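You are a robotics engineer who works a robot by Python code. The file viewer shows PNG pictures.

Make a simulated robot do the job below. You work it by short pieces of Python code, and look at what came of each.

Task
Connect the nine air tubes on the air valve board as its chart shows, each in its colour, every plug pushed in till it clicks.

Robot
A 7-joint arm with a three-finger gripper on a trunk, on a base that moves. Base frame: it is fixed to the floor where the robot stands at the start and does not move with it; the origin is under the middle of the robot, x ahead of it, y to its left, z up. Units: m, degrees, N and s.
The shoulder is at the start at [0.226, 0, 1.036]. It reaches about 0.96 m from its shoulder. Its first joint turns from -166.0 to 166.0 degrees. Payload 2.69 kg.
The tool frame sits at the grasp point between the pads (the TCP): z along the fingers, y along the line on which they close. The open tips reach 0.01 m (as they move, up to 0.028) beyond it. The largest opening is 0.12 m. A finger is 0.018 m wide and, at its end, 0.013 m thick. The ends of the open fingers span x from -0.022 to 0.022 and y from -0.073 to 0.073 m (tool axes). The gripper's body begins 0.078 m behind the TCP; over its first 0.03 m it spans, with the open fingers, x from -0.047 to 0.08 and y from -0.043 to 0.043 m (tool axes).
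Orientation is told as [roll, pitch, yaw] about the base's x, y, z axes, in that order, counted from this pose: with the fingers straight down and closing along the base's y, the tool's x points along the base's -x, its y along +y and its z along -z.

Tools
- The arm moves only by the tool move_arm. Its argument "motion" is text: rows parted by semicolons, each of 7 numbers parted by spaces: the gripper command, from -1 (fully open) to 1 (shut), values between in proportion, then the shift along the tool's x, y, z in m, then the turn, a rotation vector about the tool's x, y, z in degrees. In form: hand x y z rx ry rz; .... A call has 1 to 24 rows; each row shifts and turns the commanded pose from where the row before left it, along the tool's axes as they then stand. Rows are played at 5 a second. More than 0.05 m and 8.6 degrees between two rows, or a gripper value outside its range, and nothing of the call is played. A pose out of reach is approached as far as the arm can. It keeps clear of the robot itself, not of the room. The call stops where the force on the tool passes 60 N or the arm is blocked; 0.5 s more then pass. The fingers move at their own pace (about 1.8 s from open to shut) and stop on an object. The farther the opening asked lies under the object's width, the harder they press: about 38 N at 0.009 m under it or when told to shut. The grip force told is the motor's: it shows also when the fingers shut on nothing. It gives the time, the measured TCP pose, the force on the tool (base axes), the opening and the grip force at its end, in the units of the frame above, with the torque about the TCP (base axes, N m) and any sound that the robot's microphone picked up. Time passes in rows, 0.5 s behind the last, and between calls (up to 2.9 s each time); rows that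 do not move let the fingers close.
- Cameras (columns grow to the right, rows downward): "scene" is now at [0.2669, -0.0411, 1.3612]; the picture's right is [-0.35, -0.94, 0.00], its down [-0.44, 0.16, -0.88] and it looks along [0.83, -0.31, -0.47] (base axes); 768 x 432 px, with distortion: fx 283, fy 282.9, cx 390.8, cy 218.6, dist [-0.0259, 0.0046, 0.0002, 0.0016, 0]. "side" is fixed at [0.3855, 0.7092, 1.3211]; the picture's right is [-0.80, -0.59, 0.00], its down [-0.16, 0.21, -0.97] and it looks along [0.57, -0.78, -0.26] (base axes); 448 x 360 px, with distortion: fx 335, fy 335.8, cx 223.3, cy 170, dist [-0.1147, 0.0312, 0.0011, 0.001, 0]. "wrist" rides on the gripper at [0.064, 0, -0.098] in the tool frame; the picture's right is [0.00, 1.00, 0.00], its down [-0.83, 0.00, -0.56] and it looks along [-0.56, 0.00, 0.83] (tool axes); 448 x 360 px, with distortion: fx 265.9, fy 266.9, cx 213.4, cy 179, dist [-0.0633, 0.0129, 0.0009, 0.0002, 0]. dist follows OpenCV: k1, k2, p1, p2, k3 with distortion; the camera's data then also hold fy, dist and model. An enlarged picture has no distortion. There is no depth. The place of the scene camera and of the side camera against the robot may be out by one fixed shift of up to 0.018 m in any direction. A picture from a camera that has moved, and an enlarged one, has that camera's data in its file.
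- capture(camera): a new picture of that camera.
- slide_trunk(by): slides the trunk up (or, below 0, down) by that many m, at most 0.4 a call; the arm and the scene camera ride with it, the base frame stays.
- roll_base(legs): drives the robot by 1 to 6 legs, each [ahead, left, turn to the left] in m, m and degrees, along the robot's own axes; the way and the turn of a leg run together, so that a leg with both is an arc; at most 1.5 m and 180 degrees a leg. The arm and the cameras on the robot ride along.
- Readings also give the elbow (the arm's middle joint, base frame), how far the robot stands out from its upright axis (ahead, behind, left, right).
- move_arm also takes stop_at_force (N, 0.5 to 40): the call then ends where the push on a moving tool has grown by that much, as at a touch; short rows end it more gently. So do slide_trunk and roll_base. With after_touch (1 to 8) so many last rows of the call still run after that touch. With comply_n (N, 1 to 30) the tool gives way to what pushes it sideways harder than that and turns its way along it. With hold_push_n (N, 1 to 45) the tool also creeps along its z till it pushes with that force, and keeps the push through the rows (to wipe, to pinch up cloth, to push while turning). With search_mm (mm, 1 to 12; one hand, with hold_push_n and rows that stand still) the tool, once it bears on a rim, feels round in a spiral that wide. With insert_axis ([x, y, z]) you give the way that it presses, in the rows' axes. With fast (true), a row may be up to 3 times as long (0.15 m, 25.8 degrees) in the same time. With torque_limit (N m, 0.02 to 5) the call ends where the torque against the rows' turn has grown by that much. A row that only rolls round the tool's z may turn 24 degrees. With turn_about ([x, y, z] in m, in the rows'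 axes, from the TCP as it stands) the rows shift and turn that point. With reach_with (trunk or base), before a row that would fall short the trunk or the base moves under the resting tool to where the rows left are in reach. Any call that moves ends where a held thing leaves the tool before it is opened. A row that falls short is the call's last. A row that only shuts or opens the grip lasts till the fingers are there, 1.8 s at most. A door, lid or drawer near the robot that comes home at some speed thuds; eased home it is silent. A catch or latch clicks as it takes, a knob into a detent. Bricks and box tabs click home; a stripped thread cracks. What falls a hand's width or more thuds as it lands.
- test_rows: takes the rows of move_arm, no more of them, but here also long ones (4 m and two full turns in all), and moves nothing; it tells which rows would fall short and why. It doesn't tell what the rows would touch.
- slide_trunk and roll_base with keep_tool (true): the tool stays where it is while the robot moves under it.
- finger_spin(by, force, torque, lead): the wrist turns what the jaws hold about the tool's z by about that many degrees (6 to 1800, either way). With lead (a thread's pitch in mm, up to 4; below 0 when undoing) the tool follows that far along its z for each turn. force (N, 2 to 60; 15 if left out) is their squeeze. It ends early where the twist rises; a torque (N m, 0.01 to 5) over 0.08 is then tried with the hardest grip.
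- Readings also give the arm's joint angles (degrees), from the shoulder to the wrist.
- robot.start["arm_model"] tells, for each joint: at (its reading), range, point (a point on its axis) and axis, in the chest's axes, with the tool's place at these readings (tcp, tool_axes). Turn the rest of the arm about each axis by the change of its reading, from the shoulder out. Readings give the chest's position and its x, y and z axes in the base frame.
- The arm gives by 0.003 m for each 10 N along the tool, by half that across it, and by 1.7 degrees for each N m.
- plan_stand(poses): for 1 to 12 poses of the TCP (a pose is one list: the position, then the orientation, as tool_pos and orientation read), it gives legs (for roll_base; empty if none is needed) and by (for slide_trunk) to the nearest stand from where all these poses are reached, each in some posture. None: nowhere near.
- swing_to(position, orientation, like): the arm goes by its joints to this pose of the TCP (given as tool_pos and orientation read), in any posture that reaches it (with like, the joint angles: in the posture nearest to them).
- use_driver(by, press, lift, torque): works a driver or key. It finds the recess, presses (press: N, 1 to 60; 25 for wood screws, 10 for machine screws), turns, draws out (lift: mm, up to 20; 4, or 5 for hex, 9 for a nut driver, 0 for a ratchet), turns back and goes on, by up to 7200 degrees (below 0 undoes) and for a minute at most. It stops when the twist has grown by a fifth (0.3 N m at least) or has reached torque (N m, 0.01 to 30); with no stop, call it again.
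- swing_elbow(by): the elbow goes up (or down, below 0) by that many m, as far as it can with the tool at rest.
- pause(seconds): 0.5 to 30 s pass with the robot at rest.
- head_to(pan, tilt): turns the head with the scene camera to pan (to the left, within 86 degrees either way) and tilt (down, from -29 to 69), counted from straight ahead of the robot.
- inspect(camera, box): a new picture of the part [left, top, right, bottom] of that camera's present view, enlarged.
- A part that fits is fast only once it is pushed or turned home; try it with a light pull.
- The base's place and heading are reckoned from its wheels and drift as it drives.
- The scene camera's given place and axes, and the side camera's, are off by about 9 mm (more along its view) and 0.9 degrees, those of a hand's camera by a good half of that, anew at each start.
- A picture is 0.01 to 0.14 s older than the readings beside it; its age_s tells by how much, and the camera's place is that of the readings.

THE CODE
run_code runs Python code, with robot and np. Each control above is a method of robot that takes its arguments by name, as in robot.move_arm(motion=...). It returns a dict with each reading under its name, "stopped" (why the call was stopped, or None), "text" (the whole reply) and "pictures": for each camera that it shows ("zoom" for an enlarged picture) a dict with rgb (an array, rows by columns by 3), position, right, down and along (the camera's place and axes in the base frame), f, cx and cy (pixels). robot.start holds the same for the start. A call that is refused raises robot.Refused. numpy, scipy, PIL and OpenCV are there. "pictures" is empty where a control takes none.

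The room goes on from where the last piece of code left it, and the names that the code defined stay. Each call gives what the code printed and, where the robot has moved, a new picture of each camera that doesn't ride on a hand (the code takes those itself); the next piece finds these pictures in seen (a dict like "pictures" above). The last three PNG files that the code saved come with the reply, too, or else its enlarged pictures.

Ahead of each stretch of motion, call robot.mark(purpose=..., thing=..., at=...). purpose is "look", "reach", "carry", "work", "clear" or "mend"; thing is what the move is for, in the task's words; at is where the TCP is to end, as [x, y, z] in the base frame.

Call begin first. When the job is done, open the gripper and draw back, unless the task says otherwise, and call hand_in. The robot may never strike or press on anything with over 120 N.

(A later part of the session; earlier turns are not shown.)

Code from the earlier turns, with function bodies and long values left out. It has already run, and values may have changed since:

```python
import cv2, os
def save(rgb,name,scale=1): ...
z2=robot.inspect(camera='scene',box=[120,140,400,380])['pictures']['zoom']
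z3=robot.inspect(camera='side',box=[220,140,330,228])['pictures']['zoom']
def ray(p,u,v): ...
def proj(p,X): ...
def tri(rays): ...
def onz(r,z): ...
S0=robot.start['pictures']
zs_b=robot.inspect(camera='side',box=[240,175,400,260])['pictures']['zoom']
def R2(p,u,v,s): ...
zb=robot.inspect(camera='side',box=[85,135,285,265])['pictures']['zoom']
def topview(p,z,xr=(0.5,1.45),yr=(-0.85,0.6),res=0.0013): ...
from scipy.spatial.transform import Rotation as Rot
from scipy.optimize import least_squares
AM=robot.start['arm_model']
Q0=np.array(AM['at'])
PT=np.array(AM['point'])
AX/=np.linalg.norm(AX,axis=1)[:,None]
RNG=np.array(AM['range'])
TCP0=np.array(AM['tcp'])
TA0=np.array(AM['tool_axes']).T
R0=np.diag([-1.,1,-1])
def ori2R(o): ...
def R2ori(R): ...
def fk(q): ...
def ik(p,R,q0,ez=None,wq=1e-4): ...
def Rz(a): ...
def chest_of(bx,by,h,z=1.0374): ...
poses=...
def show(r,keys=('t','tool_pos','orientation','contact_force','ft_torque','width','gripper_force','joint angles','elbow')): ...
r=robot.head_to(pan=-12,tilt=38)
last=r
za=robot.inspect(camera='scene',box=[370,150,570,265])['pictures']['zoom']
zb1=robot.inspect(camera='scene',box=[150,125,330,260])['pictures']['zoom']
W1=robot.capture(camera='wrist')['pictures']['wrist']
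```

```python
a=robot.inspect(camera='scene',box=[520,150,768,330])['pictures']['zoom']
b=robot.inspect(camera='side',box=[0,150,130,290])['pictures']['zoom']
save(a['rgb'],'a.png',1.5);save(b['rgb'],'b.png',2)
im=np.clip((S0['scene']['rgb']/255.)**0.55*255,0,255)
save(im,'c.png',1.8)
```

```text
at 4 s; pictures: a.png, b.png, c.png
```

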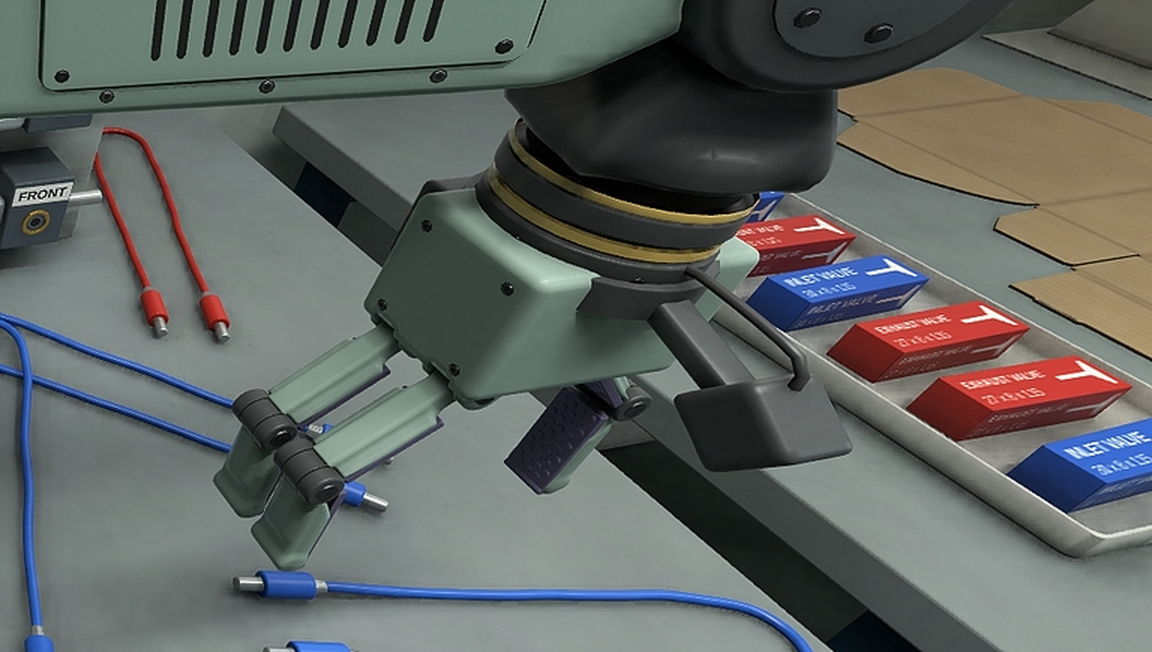

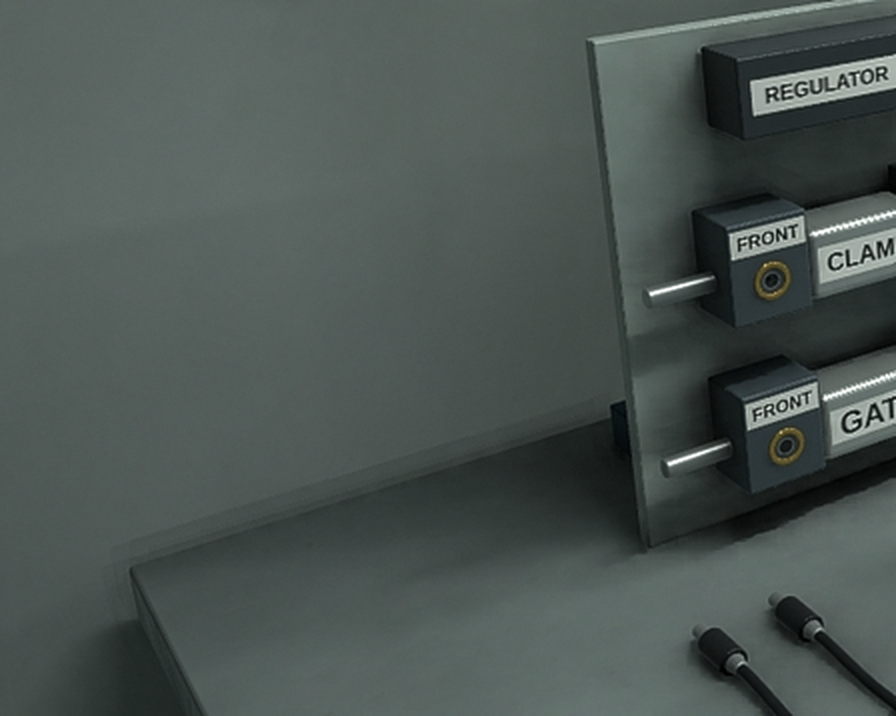

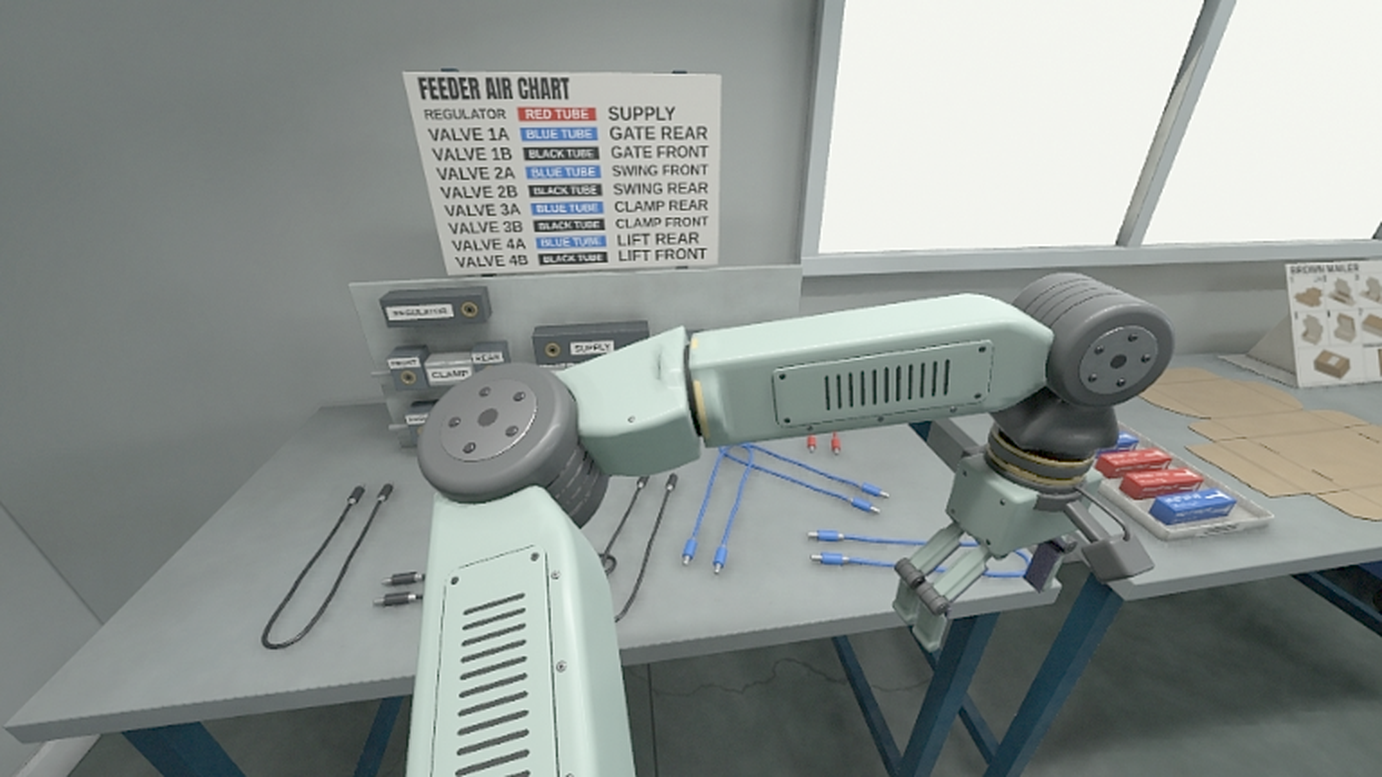

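```python
a=robot.inspect(camera='scene',box=[520,280,648,352])['pictures']['zoom']
b=robot.inspect(camera='wrist',box=[130,75,205,135])['pictures']['zoom']
c=robot.inspect(camera='scene',box=[150,255,278,327])['pictures']['zoom']
save(a['rgb'],'a.png',1.5);save(b['rgb'],'b.png',2);save(c['rgb'],'c.png',1.5)
zpa,zpb,zpc=a,b,c
for p in (a,b,c): print({k:v for k,v in p.items() if k!='rgb'})
```

```text
{'position': array([0.5437, 0.0443, 1.3415]), 'right': array([-0.3895, -0.921 ,  0.    ]), 'down': array([-0.5667,  0.2396, -0.7883]), 'along': array([ 0.7261, -0.307 , -0.6153]), 'f': 1644.8, 'cx': -754.1, 'cy': -357.2, 'age_s': 0.025}
{'position': array([ 0.6235, -0.3082,  1.0968]), 'right': array([0.1866, 0.9824, 0.0008]), 'down': array([ 0.8169, -0.1557,  0.5554]), 'along': array([ 0.5458, -0.103 , -0.8316]), 'f': 1552.2, 'cx': 495.9, 'cy': 614.9, 'age_s': 0.033}
{'position': array([0.5437, 0.0443, 1.3415]), 'right': array([-0.3895, -0.921 ,  0.    ]), 'down': array([-0.5667,  0.2396, -0.7883]), 'along': array([ 0.7261, -0.307 , -0.6153]), 'f': 1631.0, 'cx': 1422.0, 'cy': -207.6, 'age_s': 0.025}
at 4 s; pictures: a.png, b.png, c.png
```

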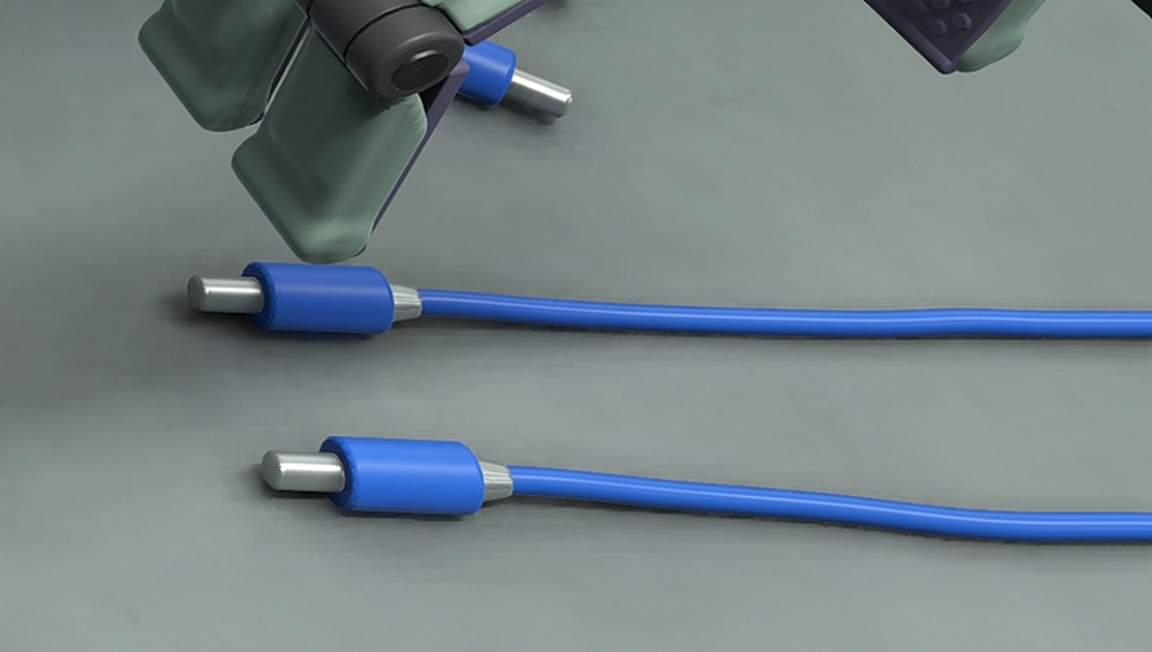

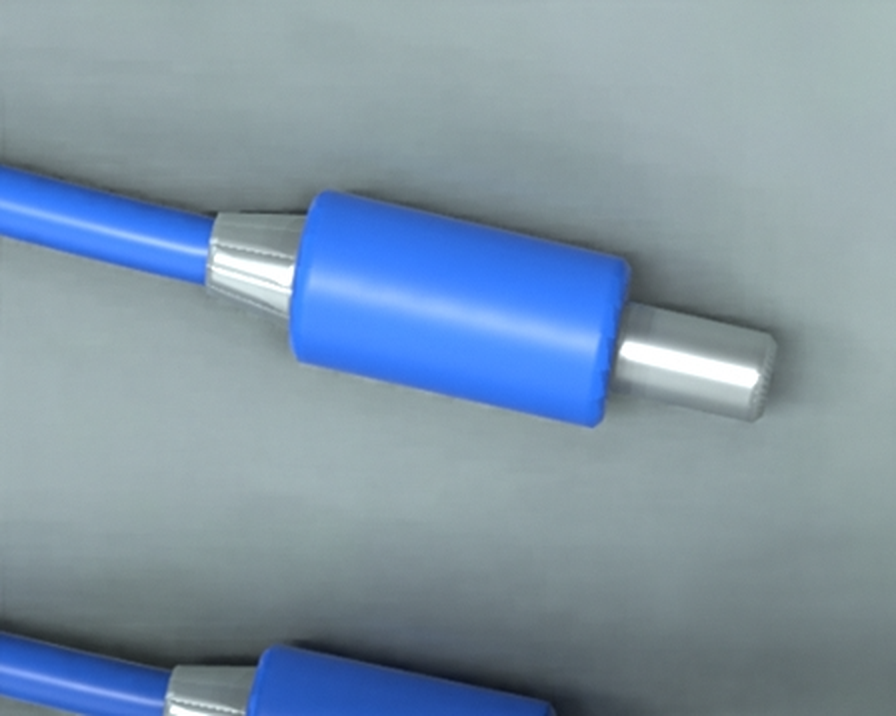

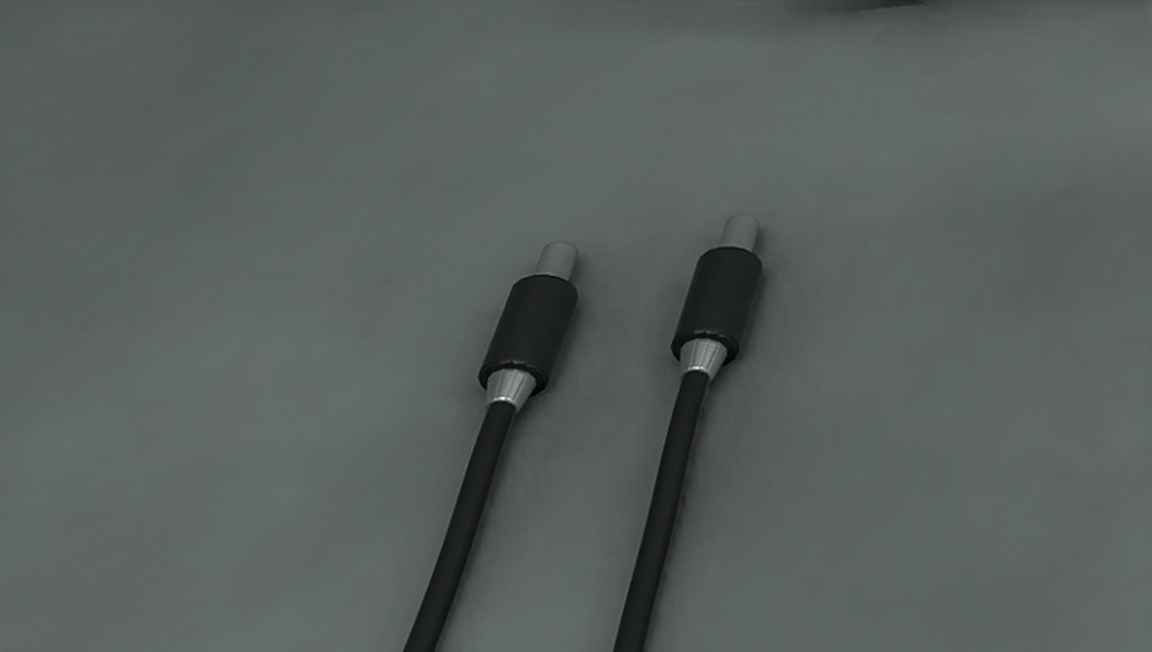

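```python
def meta(p): return {k:v for k,v in p.items() if k!='rgb'}
def rings(p,minarea=30):
    hsv=cv2.cvtColor(np.ascontiguousarray(p['rgb']).astype(np.uint8),cv2.COLOR_RGB2HSV)
    m=((hsv[...,0]>=14)&(hsv[...,0]<=36)&(hsv[...,1]>85)&(hsv[...,2]>45)).astype(np.uint8)
    m=cv2.morphologyEx(m,cv2.MORPH_CLOSE,np.ones((3,3),np.uint8))
    cs,h=cv2.findContours(m,cv2.RETR_EXTERNAL,cv2.CHAIN_APPROX_NONE)
    out=[]
    for c in cs:
        if len(c)<12: continue
        hull=cv2.convexHull(c)
        A=cv2.contourArea(hull)
        if A<minarea: continue
        (x,y),(a,b),ang=cv2.fitEllipse(c)
        q=cv2.contourArea(c)/(np.pi*a*b/4+1e-9)
        out.append((x,y,a,b,q))
    return out
zs1=robot.inspect(camera='side',box=[110,150,195,255])['pictures']['zoom']
zs2=robot.inspect(camera='side',box=[175,165,262,235])['pictures']['zoom']
zw=robot.inspect(camera='wrist',box=[170,290,300,335])['pictures']['zoom']
for n,p in [('zs1',zs1),('zs2',zs2),('zb',zb),('z3',z3),('za',za),('zb1',zb1),('zw',zw),('z2',z2)]:
    print(n);print(np.array(rings(p)))
save(zs1['rgb'],'a.png',2);save(zs2['rgb'],'b.png',2);save(zw['rgb'],'c.png',2)
```

```text
zs1
[[146.6401 306.6866  21.0329  26.7922   0.9942]
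 [275.0642 262.1259  18.1584  23.9104   0.9927]
 [358.5505 233.1996  16.0176  21.2891   0.9932]
 [396.0273 220.3258  15.2946  20.527    0.9916]
 [431.4656 208.0352  14.0373  19.8378   0.9853]
 [136.7739 191.3038  22.5403  27.05     0.994 ]
 [356.5049 171.1627  16.4044  21.5339   0.9912]
 [394.7535 159.7598  15.4227  20.7311   0.9916]
 [269.3358 155.3042  19.05    24.102    0.9928]
 [430.6483 148.9498  14.6948  19.6324   0.9864]
 [360.5171  97.4621  17.1998  23.6166   0.9952]
 [251.6961  40.4326  20.9671  25.5649   0.9965]]
zs2
[[ 86.2623 276.9763  24.8813  33.4224   0.9967]
 [143.2361 257.1689  23.6444  32.4814   0.9964]
 [197.1746 238.4942  22.5348  31.4637   0.9966]
 [248.3081 220.6443  21.1708  30.2262   0.9959]
 [345.2938 186.8433  18.8996  29.1564   0.9924]
 [ 83.0307 182.5892  25.5553  33.824    0.9972]
 [141.1113 165.1566  24.3867  32.5916   0.9956]
 [195.9286 148.5874  23.021   31.405    0.9959]
 [248.0031 133.0099  21.6424  30.3917   0.994 ]
 [ 89.1517  70.7655  26.712   35.0039   0.9961]
 [346.6483  50.8657  20.084   29.817    0.9919]]
zb
[[103.2005 267.1068  13.1942  17.0107   0.9899]
 [186.6135 238.1485  11.2943  14.633    0.9823]
 [241.2598 219.3727   9.6662  12.5668   0.0524]
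 [ 96.6151 191.9942  14.5731  16.9886   0.99  ]
 [183.0523 168.5907  11.6055  14.1017   0.4357]
 [242.3272 130.7919  11.1299  15.1254   0.9832]
 [171.7585  93.5816  13.8187  16.6857   0.9884]]
z3
[[ 12.6617 275.8622  16.3337  23.4614   0.9934]
 [ 88.8534 249.1044  14.7872  22.7837   0.9845]
 [178.7558 217.9985  13.4938  20.8927   0.9891]
 [ 12.3776 206.8701  16.6686  23.7286   0.9931]
 [ 89.9575 142.2972  15.7685  23.0861   0.9881]
 [181.4357 117.1873  13.3725  21.6009   0.9874]]
za
[[ 61.6383 279.1827  25.4282  31.9522   0.9975]
 [130.8832 270.3555  24.9114  31.7371   0.9961]
 [267.7586 252.9061  23.8416  31.1356   0.9974]
 [441.0665 230.7662  21.9154  31.3073   0.9956]
 [ 64.6758 200.7048  21.4101  26.9557   0.3541]
 [133.7888 191.8106  27.1746  33.4293   0.9951]
 [283.6617 124.6874  24.7609  28.0204   0.3725]
 [282.7051  42.6602  11.8636 138.6999   0.8229]]
zb1
[[422.8544 373.065   23.008   32.3731   0.9966]
 [374.8716 258.0917  27.0659  37.0474   0.9974]
 [570.6573 235.3606  22.7602  25.0132   0.3668]
 [518.499   92.0547  32.6558  38.9282   0.9981]]
zw
[[ 84.7512 205.0701  45.6133  49.3715   0.999 ]
 [364.7747 201.8021  43.8916  52.4242   0.9991]]
z2
[[619.5741 157.056    5.2499  60.8894   0.8683]
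 [329.6953 126.0164  11.7589  14.2911   0.9774]
 [473.5557  99.1143  12.1048  13.6214   0.9846]
 [390.5846  59.1317  13.3569  15.44     0.9878]]
at 4 s; pictures: a.png, b.png, c.png
```

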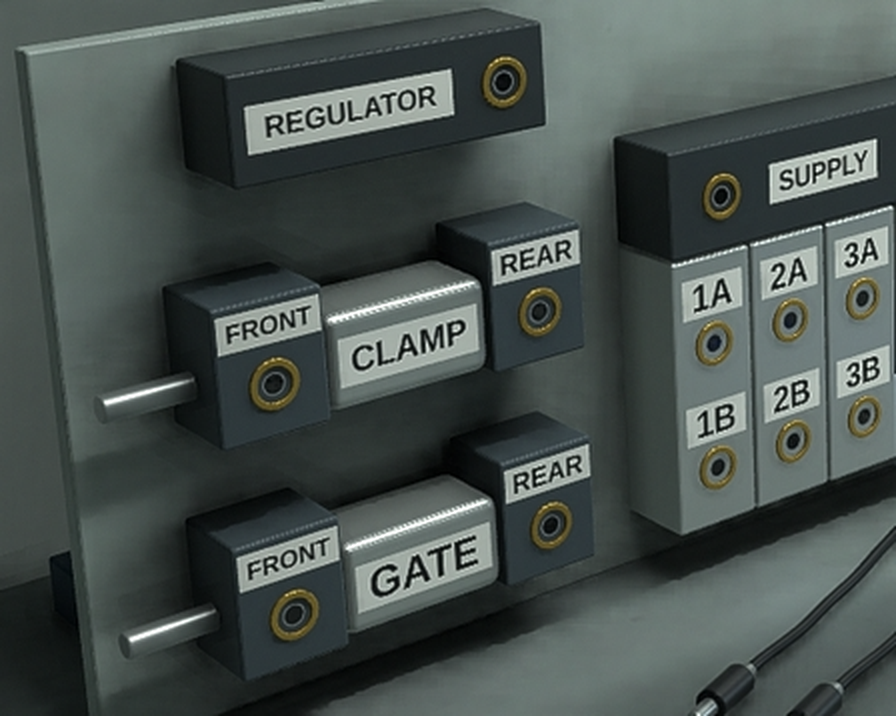

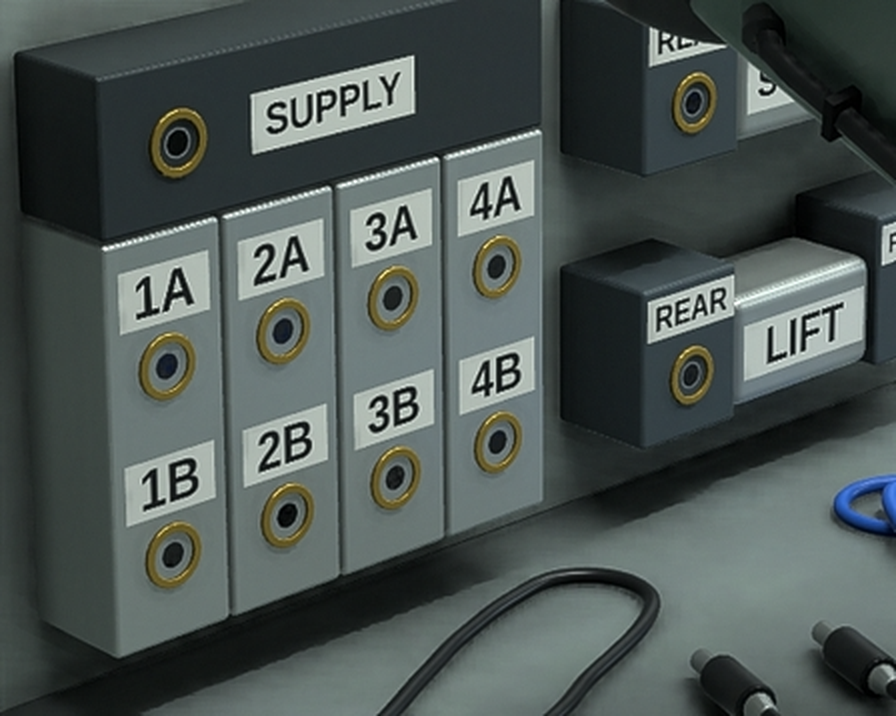

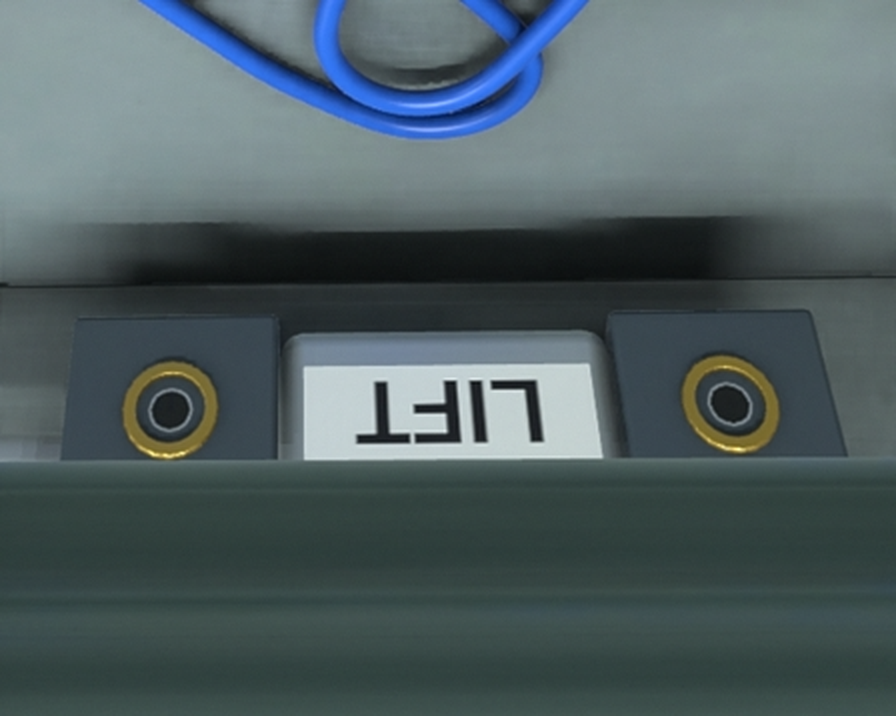

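```python
NAMES=['GF','GR','CF','CR','REG','SUP','1A','2A','3A','4A','1B','2B','3B','4B','LR','LF','SR','SF']
OBS=[]  # (cam, stand, meta, name, u, v, sigma_px)
def addobs(cam,stand,p,name,near,sig=0.4):
    rs=np.array(rings(p));i=np.argmin(np.hypot(rs[:,0]-near[0],rs[:,1]-near[1]))
    OBS.append((cam,stand,meta(p),name,rs[i,0],rs[i,1],sig))
for n,uv in dict(GF=(146,306),GR=(275,262),CF=(136,191),CR=(269,155),REG=(251,40),SUP=(360,97)).items(): addobs('side',-1,zs1,n,uv)
for n,uv in {'1B':(86,277),'2B':(143,257),'3B':(197,238),'4B':(248,220),'LR':(345,186),'1A':(83,182),'2A':(141,165),'3A':(196,148),'4A':(248,133),'SUP':(89,70),'SR':(346,50)}.items(): addobs('side',-1,zs2,n,uv,0.5)
for n,uv in {'4B':(12,275),'LR':(88,249),'LF':(178,218),'4A':(12,206),'SR':(90,142),'SF':(181,117)}.items(): addobs('side',-1,z3,n,uv)
for n,uv in {'3B':(61,279),'4B':(130,270),'LR':(267,252),'LF':(441,230),'4A':(133,191)}.items(): addobs('scene',1,za,n,uv)
for n,uv in {'GF':(422,373),'CF':(374,258),'REG':(518,92)}.items(): addobs('scene',1,zb1,n,uv)
for n,uv in {'CF':(329,126),'SUP':(473,99),'REG':(390,59)}.items(): addobs('scene',0,z2,n,uv)
for n,uv in {'LF':(84,205),'LR':(364,201)}.items(): addobs('wrist',1,zw,n,uv,0.6)
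CAL={'side':np.zeros(6),'scene':np.zeros(6),'wrist':np.zeros(6)}
def corr(p,d,odo=None):
    R=np.stack([p['right'],p['down'],p['along']],1).astype(float)
    U,_,Vt=np.linalg.svd(R);R=U@Vt
    pos=np.array(p['position'])+R@d[:3];R=R@Rot.from_rotvec(d[3:]).as_matrix()
    if odo is not None:
        Rr=Rz(odo[2]);pos=Rr@pos+np.array([odo[0],odo[1],0]);R=Rr@R
    q=dict(p);q['position']=pos;q['right'],q['down'],q['along']=R.T
    return q
def ports_of(x):
    ox,oy,yaw=x[:3];n=Rz(yaw)@[1,0,0];l=Rz(yaw)@[0,1,0]
    return {k:np.array([ox,oy,0])+l*x[3+2*i]+np.array([0,0,x[4+2*i]]) for i,k in enumerate(NAMES)}
u0=dict(GF=.3,GR=.18,CF=.3,CR=.18,REG=.18,SUP=.06,LR=-.18,LF=-.3,SR=-.18,SF=-.3);z0=dict(GF=.89,GR=.89,CF=.98,CR=.98,REG=1.09,SUP=1.01,LR=.89,LF=.89,SR=.98,SF=.98)
for i in range(4):
    for ab,zz in (('A',.95),('B',.89)): u0[f'{i+1}{ab}']=.06-.04*i;z0[f'{i+1}{ab}']=zz
XB=np.concatenate([[1.08,-0.14,-11.3],np.ravel([[u0[k],z0[k]] for k in NAMES]),np.zeros(18),np.zeros(3)])
CUR=1
def bundle(verbose=True):
    global XB,PORT,YAW,CAL
    def f(x):
        P=ports_of(x);e=[]
        cal={'side':x[39:45],'scene':x[45:51],'wrist':x[51:57]}
        for cam,st,m,n,u,v,s in OBS:
            q=corr(m,cal[cam],x[57:60] if st==0 else None)
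            e+=list((proj(q,P[n])[0]-(u,v))/s)
        pr=np.concatenate([x[39:42]/0.02,x[42:45]/0.015,x[45:48]/0.012,x[48:51]/0.012,x[51:54]/0.004,x[54:57]/0.007,x[57:59]/0.01,x[59:60]/0.7])
        U=dict(zip(NAMES,x[3:39:2]))
        return np.concatenate([e,pr,[(U['2B']+U['3B'])/1e-4]])
    s=least_squares(f,XB,loss='soft_l1',x_scale=np.concatenate([[.01,.01,1],np.full(36,.01),np.full(18,.01),[.01,.01,1]]));XB=s.x
    PORT=ports_of(XB);YAW=XB[2]
    CAL={'side':XB[39:45],'scene':XB[45:51],'wrist':XB[51:57]}
    if verbose:
        print('origin,yaw',XB[:3]);print(CAL,XB[57:])
        print('; '.join(f'{k} {XB[3+2*i]:.4f} {XB[4+2*i]:.4f}' for i,k in enumerate(NAMES)))
        e=s.fun[:2*len(OBS)].reshape(-1,2)
        for cam in CAL: print(cam,'rms(sig)',np.sqrt(np.mean(e[[o[0]==cam for o in OBS]]**2)))
        C=np.linalg.pinv(s.jac.T@s.jac);sd_=np.sqrt(np.diag(C));print('sd origin',sd_[:3],'z',sd_[4],'wrist',sd_[51:57])
    return s
s=bundle()
```

```text
origin,yaw [  1.0796  -0.1218 -10.5572]
{'side': array([-0.0083,  0.0026,  0.0019,  0.0053, -0.0028,  0.0023]), 'scene': array([-0.0103,  0.0027,  0.0152, -0.0052, -0.0101, -0.0126]), 'wrist': array([-0.0009, -0.0003, -0.0015, -0.0006,  0.0007,  0.0039])} [-0.0009  0.0015 -0.0014]
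GF 0.2995 0.8757; GR 0.1695 0.8761; CF 0.2997 0.9807; CR 0.1699 0.9811; REG 0.1820 1.0900; SUP 0.0647 1.0143; 1A 0.0721 0.9412; 2A 0.0241 0.9413; 3A -0.0237 0.9414; 4A -0.0716 0.9417; 1B 0.0717 0.8761; 2B 0.0239 0.8763; 3B -0.0239 0.8766; 4B -0.0717 0.8768; LR -0.1696 0.8772; LF -0.2993 0.8777; SR -0.1694 0.9819; SF -0.2988 0.9826
side rms(sig) 0.2436150060675866
scene rms(sig) 0.17719378799713795
wrist rms(sig) 0.11048924454432114
sd origin [0.0097 0.0056 0.6243] z 0.006697479616451462 wrist [0.0041 0.0038 0.0043 0.0068 0.0068 0.0067]
at 4 s; pictures: none, as the robot has not moved
```

```python
fa=robot.inspect(camera='wrist',box=[0,140,150,260])['pictures']['zoom']
fb=robot.inspect(camera='wrist',box=[290,120,448,285])['pictures']['zoom']
def toolpose(r): return np.array(r['tool_pos'],float),ori2R(r['orientation'])
P,R=toolpose(last)
def draw(p,pts,s=2,col=(255,255,0),img=None,rad=3):
    im=cv2.resize(np.ascontiguousarray(p['rgb']).astype(np.uint8),None,fx=s,fy=s,interpolation=cv2.INTER_CUBIC) if img is None else img
    for u,v in proj(p,np.array(pts)):
        if abs(u)<5000 and abs(v)<5000: cv2.circle(im,(int(round((u+.5)*s-.5)),int(round((v+.5)*s-.5))),rad,col,-1)
    return im
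pts=[P+R@np.array([x,y,z]) for y,xs in ((0.06,(.022,.004,-.004,-.022)),(-0.06,(.009,-.009))) for x in xs for z in (0.01,-0.03)]
save(draw(fa,pts),'a.png');save(draw(fb,pts),'b.png')
print(R.T@(fa['position']-P),R.T@fa['right'],R.T@fa['down'],R.T@fa['along'])
```

```text
[ 0.0632 -0.0021 -0.0969] [ 0.0008  1.     -0.0008] [-0.8316  0.0001 -0.5554] [-0.5554  0.0011  0.8316]
at 4 s; pictures: a.png, b.png
```

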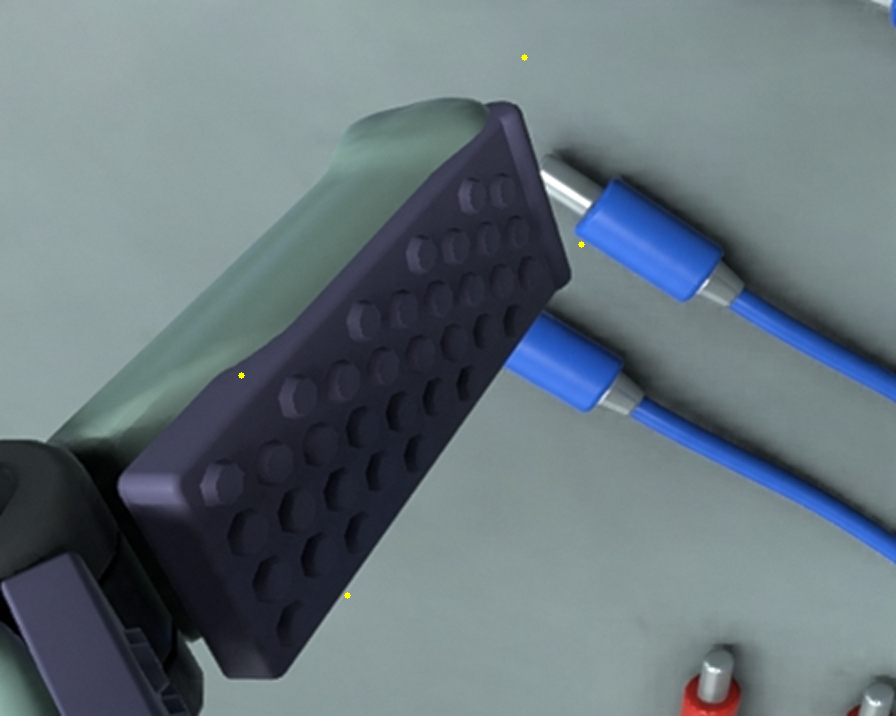

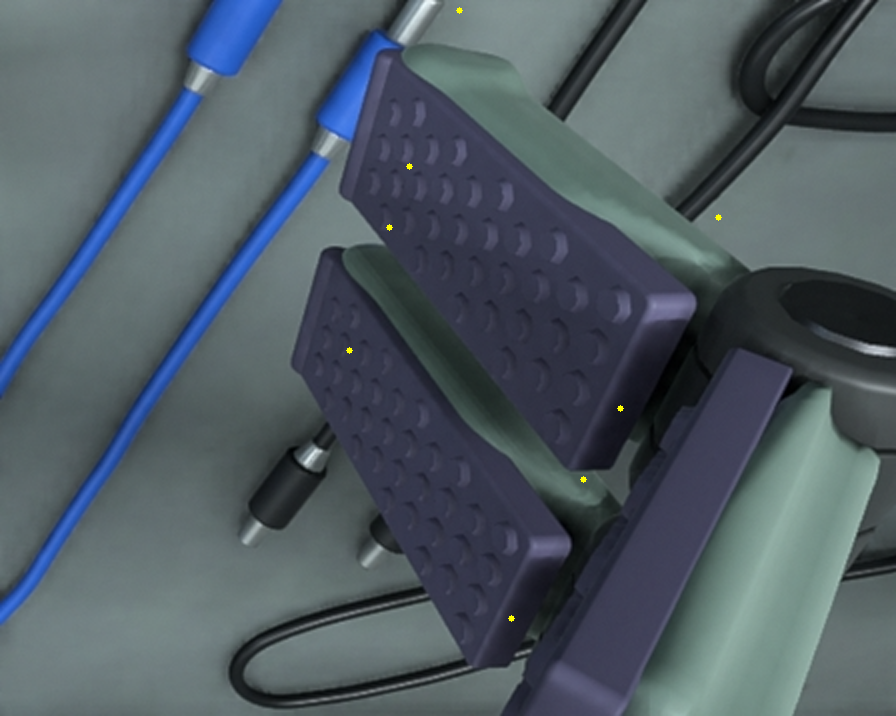

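```python
ZT=0.810   # table top, to be refined
def cam(p,kind): return corr(p,CAL[kind])
def B2W(u,o,z): 
    return np.array([XB[0],XB[1],0])+Rz(YAW)@np.array([-o,u,0])+np.array([0,0,z])
def W2B(X):
    v=Rz(YAW).T@(np.array(X)-np.array([XB[0],XB[1],0]));return np.array([v[1],-v[0],v[2]])
def YR(yaw,tilt,roll=0.):   # roll is about the plug's axis
    return Rz(yaw)@Rot.from_euler('x',roll,degrees=True).as_matrix()@Rot.from_euler('y',-tilt,degrees=True).as_matrix()@R0
def R2YT(R,yaw_near):
    y,r_,t=Rot.from_matrix(R@R0.T).as_euler('ZXY',degrees=True)
    y+=360*round((yaw_near-y)/360);return y,-t,r_
ST={'yaw':-10.8,'g':-1.0}
def G(w): return float(np.clip(1-w/0.06,-1,1))
def state():
    P,R=toolpose(last);y,t,r_=R2YT(R,ST['yaw']);return np.array([*P,y,t,r_,ST['g']])
def plan(wps,v=0.044,wd=7.6,blend=0.5,start=None,minrows=2):
    """wps: [x,y,z,yaw,tilt,roll,grip]; rounded corners, eased ends"""
    W=[state() if start is None else np.array(start,float)]+[np.array(w,float) for w in wps]
    def L(a,b): return max(np.linalg.norm((b-a)[:3])/v,np.linalg.norm((b-a)[3:6])/wd,1e-6)
    pts=[W[0]]
    for i in range(1,len(W)-1):
        la,lb=L(W[i-1],W[i]),L(W[i],W[i+1]);d=min(la,lb)*blend
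        a=W[i]+(W[i-1]-W[i])*d/la;b=W[i]+(W[i+1]-W[i])*d/lb
        for t in np.linspace(0,1,15): pts.append((1-t)**2*a+2*t*(1-t)*W[i]+t*t*b)
    pts.append(W[-1]);pts=np.array(pts)
    s=np.concatenate([[0],np.cumsum([L(a,b) for a,b in zip(pts[:-1],pts[1:])])])
    n=minrows
    while True:
        w_=np.ones(n);ramp=[0.35,0.7] if n>=5 else ([0.55] if n>=3 else [])
        for i,x in enumerate(ramp): w_[i]=min(w_[i],x+0.1);w_[-1-i]=min(w_[-1-i],x)
        if s[-1]/w_.sum()<=1: break
        n+=1
    ss=np.cumsum(w_)/w_.sum()*s[-1]
    out=np.stack([np.interp(ss,s,pts[:,j]) for j in range(7)],1)
    return np.vstack([W[0],out])
def torows(tr):
    rows=[]
    for a,b in zip(tr[:-1],tr[1:]):
        Ra,Rb=YR(*a[3:6]),YR(*b[3:6])
        d=Ra.T@(b[:3]-a[:3]);rv=np.degrees(Rot.from_matrix(Ra.T@Rb).as_rotvec())
        rows.append(f"{b[6]:.3f} {d[0]:.5f} {d[1]:.5f} {d[2]:.5f} {rv[0]:.3f} {rv[1]:.3f} {rv[2]:.3f}")
    return rows
LOG=[]
def go(wps,test=True,quiet=False,pk={},**kw):
    global last
    tr=plan(wps,**pk);rows=torows(tr)
    chunks=[rows[i:i+24] for i in range(0,len(rows),24)]
    if test:
        t=robot.test_rows(motion='; '.join(chunks[0]))['text']
        if 'every row is in reach' not in t: print('TEST:',t);return None
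    k=0
    for ch in chunks:
        r=robot.move_arm(motion='; '.join(ch),**kw);last=r;k+=len(ch)
        ST['yaw']=tr[k][3];ST['g']=tr[k][6]
        if r['stopped']: break
    s_=state();LOG.append((tr[-1],s_,r))
    if not quiet:
        show(r);print('   rows',len(rows),'err mm',np.round((s_[:3]-tr[-1][:3])*1000,1),'deg',np.round(s_[3:6]-tr[-1][3:6],2))
    return r
zk=robot.inspect(camera='side',box=[180,212,270,272])['pictures']['zoom']
save(zk['rgb'],'a.png',2)
```

```text
at 4 s; pictures: a.png
```

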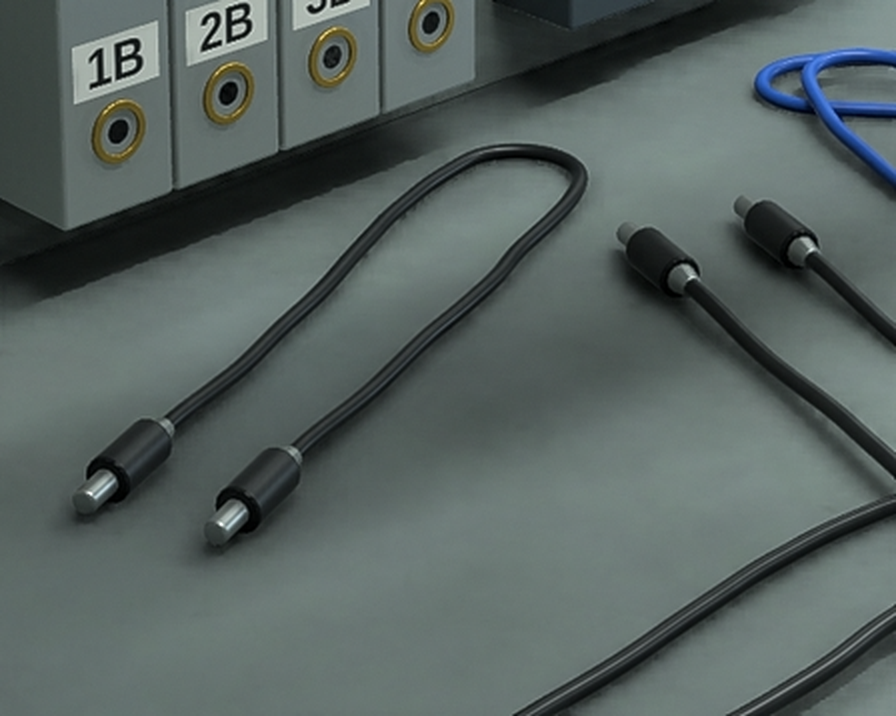

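```python
# table height from red/blue plugs: side + scene + wrist
rs=[R2(cam(zs_b,'side'),546,421,2),R2(cam(zpa,'scene'),405,476,1.5),R2(cam(zpb,'wrist'),460,309,2)]
print('b3b',tri(rs))
rs=[R2(cam(zs_b,'side'),255,281,2),R2(cam(za,'scene'),852,483,1.5),R2(cam(W1,'wrist'),289,543,2)]
print('ra',tri(rs))
zc=cam(zk,'side')
for n,a,b in (('in',(84,503),(172,423)),('out',(216,534),(299,453))):
    A=onz(R2(zc,*a,2),0.817);Bk=onz(R2(zc,*b,2),0.817);d=A-Bk
    print(n,A,Bk,np.linalg.norm(d),np.degrees(np.arctan2(d[1],d[0])),W2B(A))
robot.mark(purpose='reach',thing='black tube, first plug',at=[1.005,0.02,0.84])
r=go([[0.86,-0.11,0.965,25,12,0,-0.2]])
```

```text
b3b (array([ 0.6963, -0.3702,  0.8244]), [0.0001, 0.0004, 0.0005])
ra (array([ 0.9549, -0.4863,  0.8257]), [0.0003, 0.0006, 0.0005])
in [1.0069 0.0623 0.817 ] [1.0182 0.0092 0.817 ] 0.05430953824446278 101.94857320972046 [0.1677 0.1051 0.817 ]
out [0.9634 0.0527 0.817 ] [0.974  0.0005 0.817 ] 0.05324112420924731 101.4898915030855 [0.1502 0.1462 0.817 ]
stopped: None | t: 5.7 | tool_pos: [0.8603, -0.1107, 0.9667] | orientation: [-0.1, -11.9, 24.9] | contact_force: [0.1, 0.2, -0.4] | ft_torque: [0.0, 0.02, -0.04] | width: 0.0724 | gripper_force: 0.1 | joint angles: [-43.1, 106.0, 71.4, 124.0, 76.8, 101.5, 61.0] | elbow: [0.8181, 0.2285, 1.1462]
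   > joints allow a turn about the tool's z of: [110.0, -230.0]
   rows 8 err mm [ 0.3 -0.7  1.7] deg [-0.12 -0.1  -0.1 ]
at 6 s; pictures: scene, side
```

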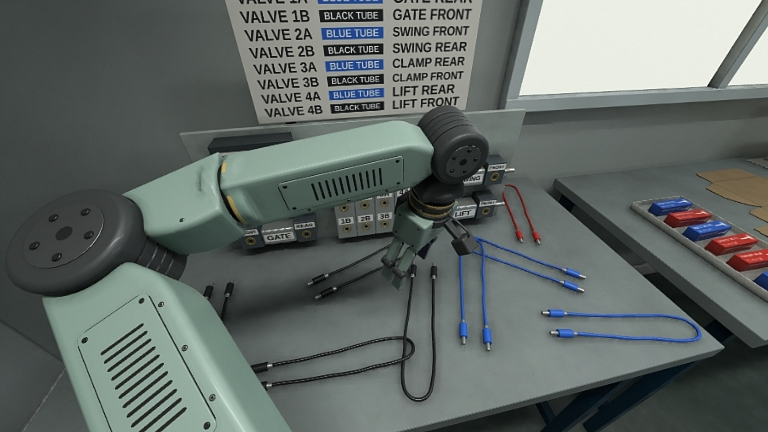

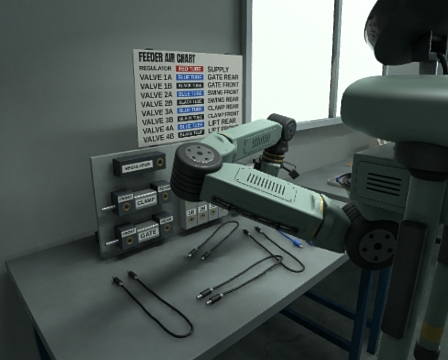

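```python
ZT=0.817
SIZE={'wrist':(448,360),'side':(448,360),'scene':(768,432)}
def cap(kind): return robot.capture(camera=kind)['pictures'][kind]
def zoomat(kind,full,X,half=40):
    u,v=proj(cam(full,kind),X)[0];Wd,H=SIZE[kind];hh=half*H/Wd
    u=np.clip(u,half,Wd-half);v=np.clip(v,hh,H-hh)
    return robot.inspect(camera=kind,box=[int(u-half),int(v-hh),int(u+half),int(v+hh)])['pictures']['zoom']
def scan(kind,names=None,add=True,tol=0.008,sig=None,full=None):
    full=cap(kind) if full is None else full;c=cam(full,kind);got={}
    for n in (names or NAMES):
        X=PORT[n];dep=(X-c['position'])@c['along']
        if dep<0.05: continue
        u,v=proj(c,X)[0];Wd,H=SIZE[kind]
        if not(8<u<Wd-8 and 8<v<(322 if kind=='wrist' else H-8)): continue
        z=zoomat(kind,full,X,half=max(Wd/12,0.022/dep*c['f']))
        cz=cam(z,kind);uv=proj(cz,X)[0];pxm=z['f']/dep
        rs=[q for q in rings(z) if q[4]>0.985 and np.hypot(q[0]-uv[0],q[1]-uv[1])<tol*pxm and 0.017*pxm<q[3]<0.034*pxm]
        if not rs: continue
        q=rs[0]
        # centre of the projected circle differs from the projected centre: correct for it
        a=np.linspace(0,2*np.pi,40,endpoint=False);l=Rz(YAW)@[0,1,0]
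        circ=X+0.011*(np.outer(np.cos(a),l)+np.outer(np.sin(a),[0,0,1]))
        (ex,ey),(ea,eb),_=cv2.fitEllipse(proj(cz,circ).astype(np.float32))
        if abs(q[2]/ea-1)>0.2 or abs(q[3]/eb-1)>0.15: continue
        uu,vv=q[0]-(ex-uv[0]),q[1]-(ey-uv[1])
        got[n]=(meta(z),uu,vv,(np.array([uu,vv])-uv)/pxm*1000,q[3]/eb)
        if add: OBS.append((kind,CUR,meta(z),n,uu,vv,sig or max(0.5,0.0004*pxm)))
    print(kind,{n:tuple(np.round(g[3],1)) for n,g in got.items()},'size',np.round([g[4] for g in got.values()],3))
    return full,got
Wm,got=scan('wrist');_=scan('scene')
P,R=toolpose(last);print('cam in tool',R.T@(Wm['position']-P))
save(Wm['rgb'],'a.png',2)
s=bundle()
```

```text
wrist {'GF': (np.float64(5.6), np.float64(2.5)), 'GR': (np.float64(4.8), np.float64(2.1)), '1A': (np.float64(4.2), np.float64(1.5)), '2A': (np.float64(4.4), np.float64(1.4)), '1B': (np.float64(4.5), np.float64(2.3)), '2B': (np.float64(4.6), np.float64(2.2))} size [0.995 1.002 0.999 0.999 0.992 0.989]
scene {'GF': (np.float64(-0.1), np.float64(0.4)), 'GR': (np.float64(-0.2), np.float64(0.4)), '1A': (np.float64(0.2), np.float64(0.7)), '2A': (np.float64(-0.0), np.float64(0.1)), '3A': (np.float64(0.0), np.float64(0.0)), '1B': (np.float64(-0.2), np.float64(0.1)), '2B': (np.float64(0.0), np.float64(0.2)), '3B': (np.float64(0.1), np.float64(0.1)), 'LF': (np.float64(-0.1), np.float64(0.5)), 'SF': (np.float64(0.2), np.float64(0.3))} size [1.004 1.001 1.018 0.995 0.992 0.995 0.991 0.991 0.996 0.99 ]
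cam in tool [ 0.0639  0.0001 -0.0958]
origin,yaw [  1.0811  -0.1189 -10.1331]
{'side': array([-0.0053,  0.0008, -0.0114,  0.0033, -0.0071,  0.0037]), 'scene': array([-0.0083,  0.0062,  0.0072, -0.0016, -0.0164, -0.0126]), 'wrist': array([-0.0015, -0.0028, -0.0045,  0.0007,  0.0007,  0.0053])} [-0.0026  0.0001 -0.0491]
GF 0.3033 0.8753; GR 0.1719 0.8750; CF 0.3032 0.9814; CR 0.1719 0.9812; REG 0.1838 1.0914; SUP 0.0652 1.0143; 1A 0.0727 0.9402; 2A 0.0242 0.9402; 3A -0.0243 0.9402; 4A -0.0729 0.9402; 1B 0.0728 0.8747; 2B 0.0242 0.8745; 3B -0.0242 0.8746; 4B -0.0728 0.8746; LR -0.1721 0.8745; LF -0.3039 0.8743; SR -0.1723 0.9804; SF -0.3040 0.9804
side rms(sig) 0.2934154228938931
scene rms(sig) 0.35007241235912434
wrist rms(sig) 0.13297399778846664
sd origin [0.0088 0.0043 0.4014] z 0.006700017273013967 wrist [0.0037 0.0039 0.0055 0.0044 0.0053 0.0053]
at 6 s; pictures: a.png
```

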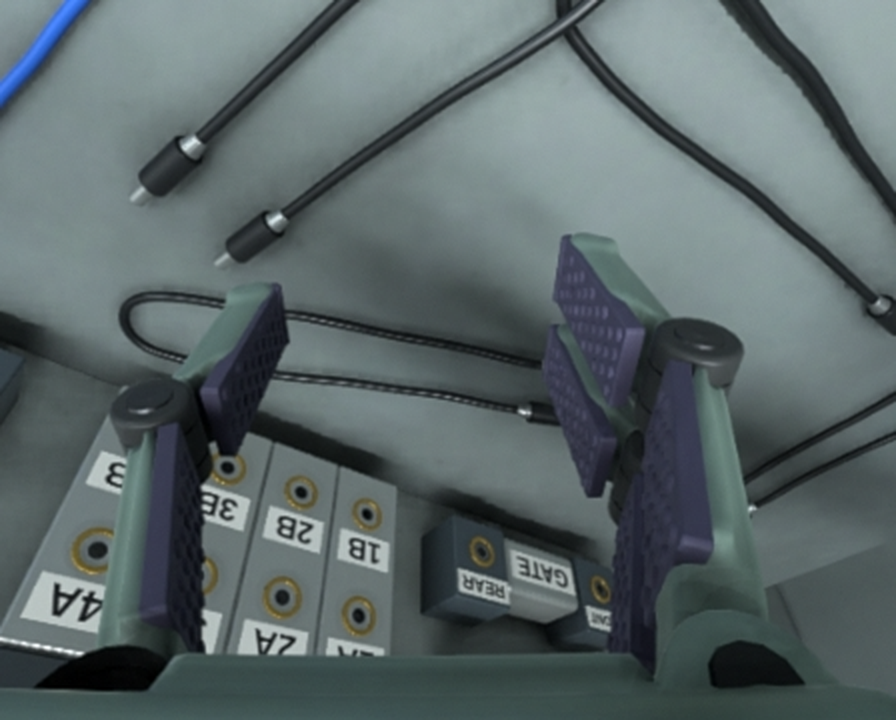

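```python
rs=[R2(cam(zs_b,'side'),546,421,2),R2(cam(zpa,'scene'),405,476,1.5),R2(cam(zpb,'wrist'),460,309,2)]
X,e=tri(rs);print('b3b',X,e)
ZA=X[2]
zc=cam(zk,'side')
A=onz(R2(zc,84,503,2),ZA);Bk=onz(R2(zc,172,423,2),ZA);d=(A-Bk)/np.linalg.norm(A-Bk);yaw=np.degrees(np.arctan2(d[1],d[0]))
print(A,Bk,np.linalg.norm(A-Bk),yaw,W2B(A),onz(R2(cam(Wm,'wrist'),519,410,2),ZA))
TH=14.
F=A-d*0.015  # sleeve front
tcp=F-d*0.029;tcp[2]=0.850
pre=tcp+np.array([0,0,0.045])-d*0.01
print(pre)
r=go([[*pre,yaw,TH,0,G(0.032)]])
Wp=cap('wrist');save(Wp['rgb'],'a.png',2)
P,R=toolpose(last);print('cam in tool',R.T@(Wp['position']-P))
```

```text
b3b [ 0.6938 -0.3708  0.8212] [0.0004, 0.0004, 0.0]
[0.9994 0.0751 0.8212] [1.0106 0.0223 0.8212] 0.05400113400875815 102.01676190430106 [0.1766 0.1146 0.8212] [1.0105 0.0267 0.8212]
[1.0106 0.0223 0.895 ]
stopped: None | t: 9.1 | tool_pos: [1.0106, 0.0228, 0.8949] | orientation: [0.1, -14.0, 102.3] | contact_force: [-0.2, -0.2, -0.1] | ft_torque: [-0.03, 0.0, 0.01] | width: 0.0316 | gripper_force: 0.1 | joint angles: [-48.4, 104.4, 90.2, 96.9, 80.1, 101.5, 19.1] | elbow: [0.8075, 0.2596, 1.1258]
   > joints allow a turn about the tool's z of: [150.0, -190.0]
   rows 12 err mm [-0.   0.5 -0.1] deg [0.31 0.   0.1 ]
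cam in tool [ 0.0643 -0.0007 -0.0969]
at 9 s; pictures: scene, side, a.png
```

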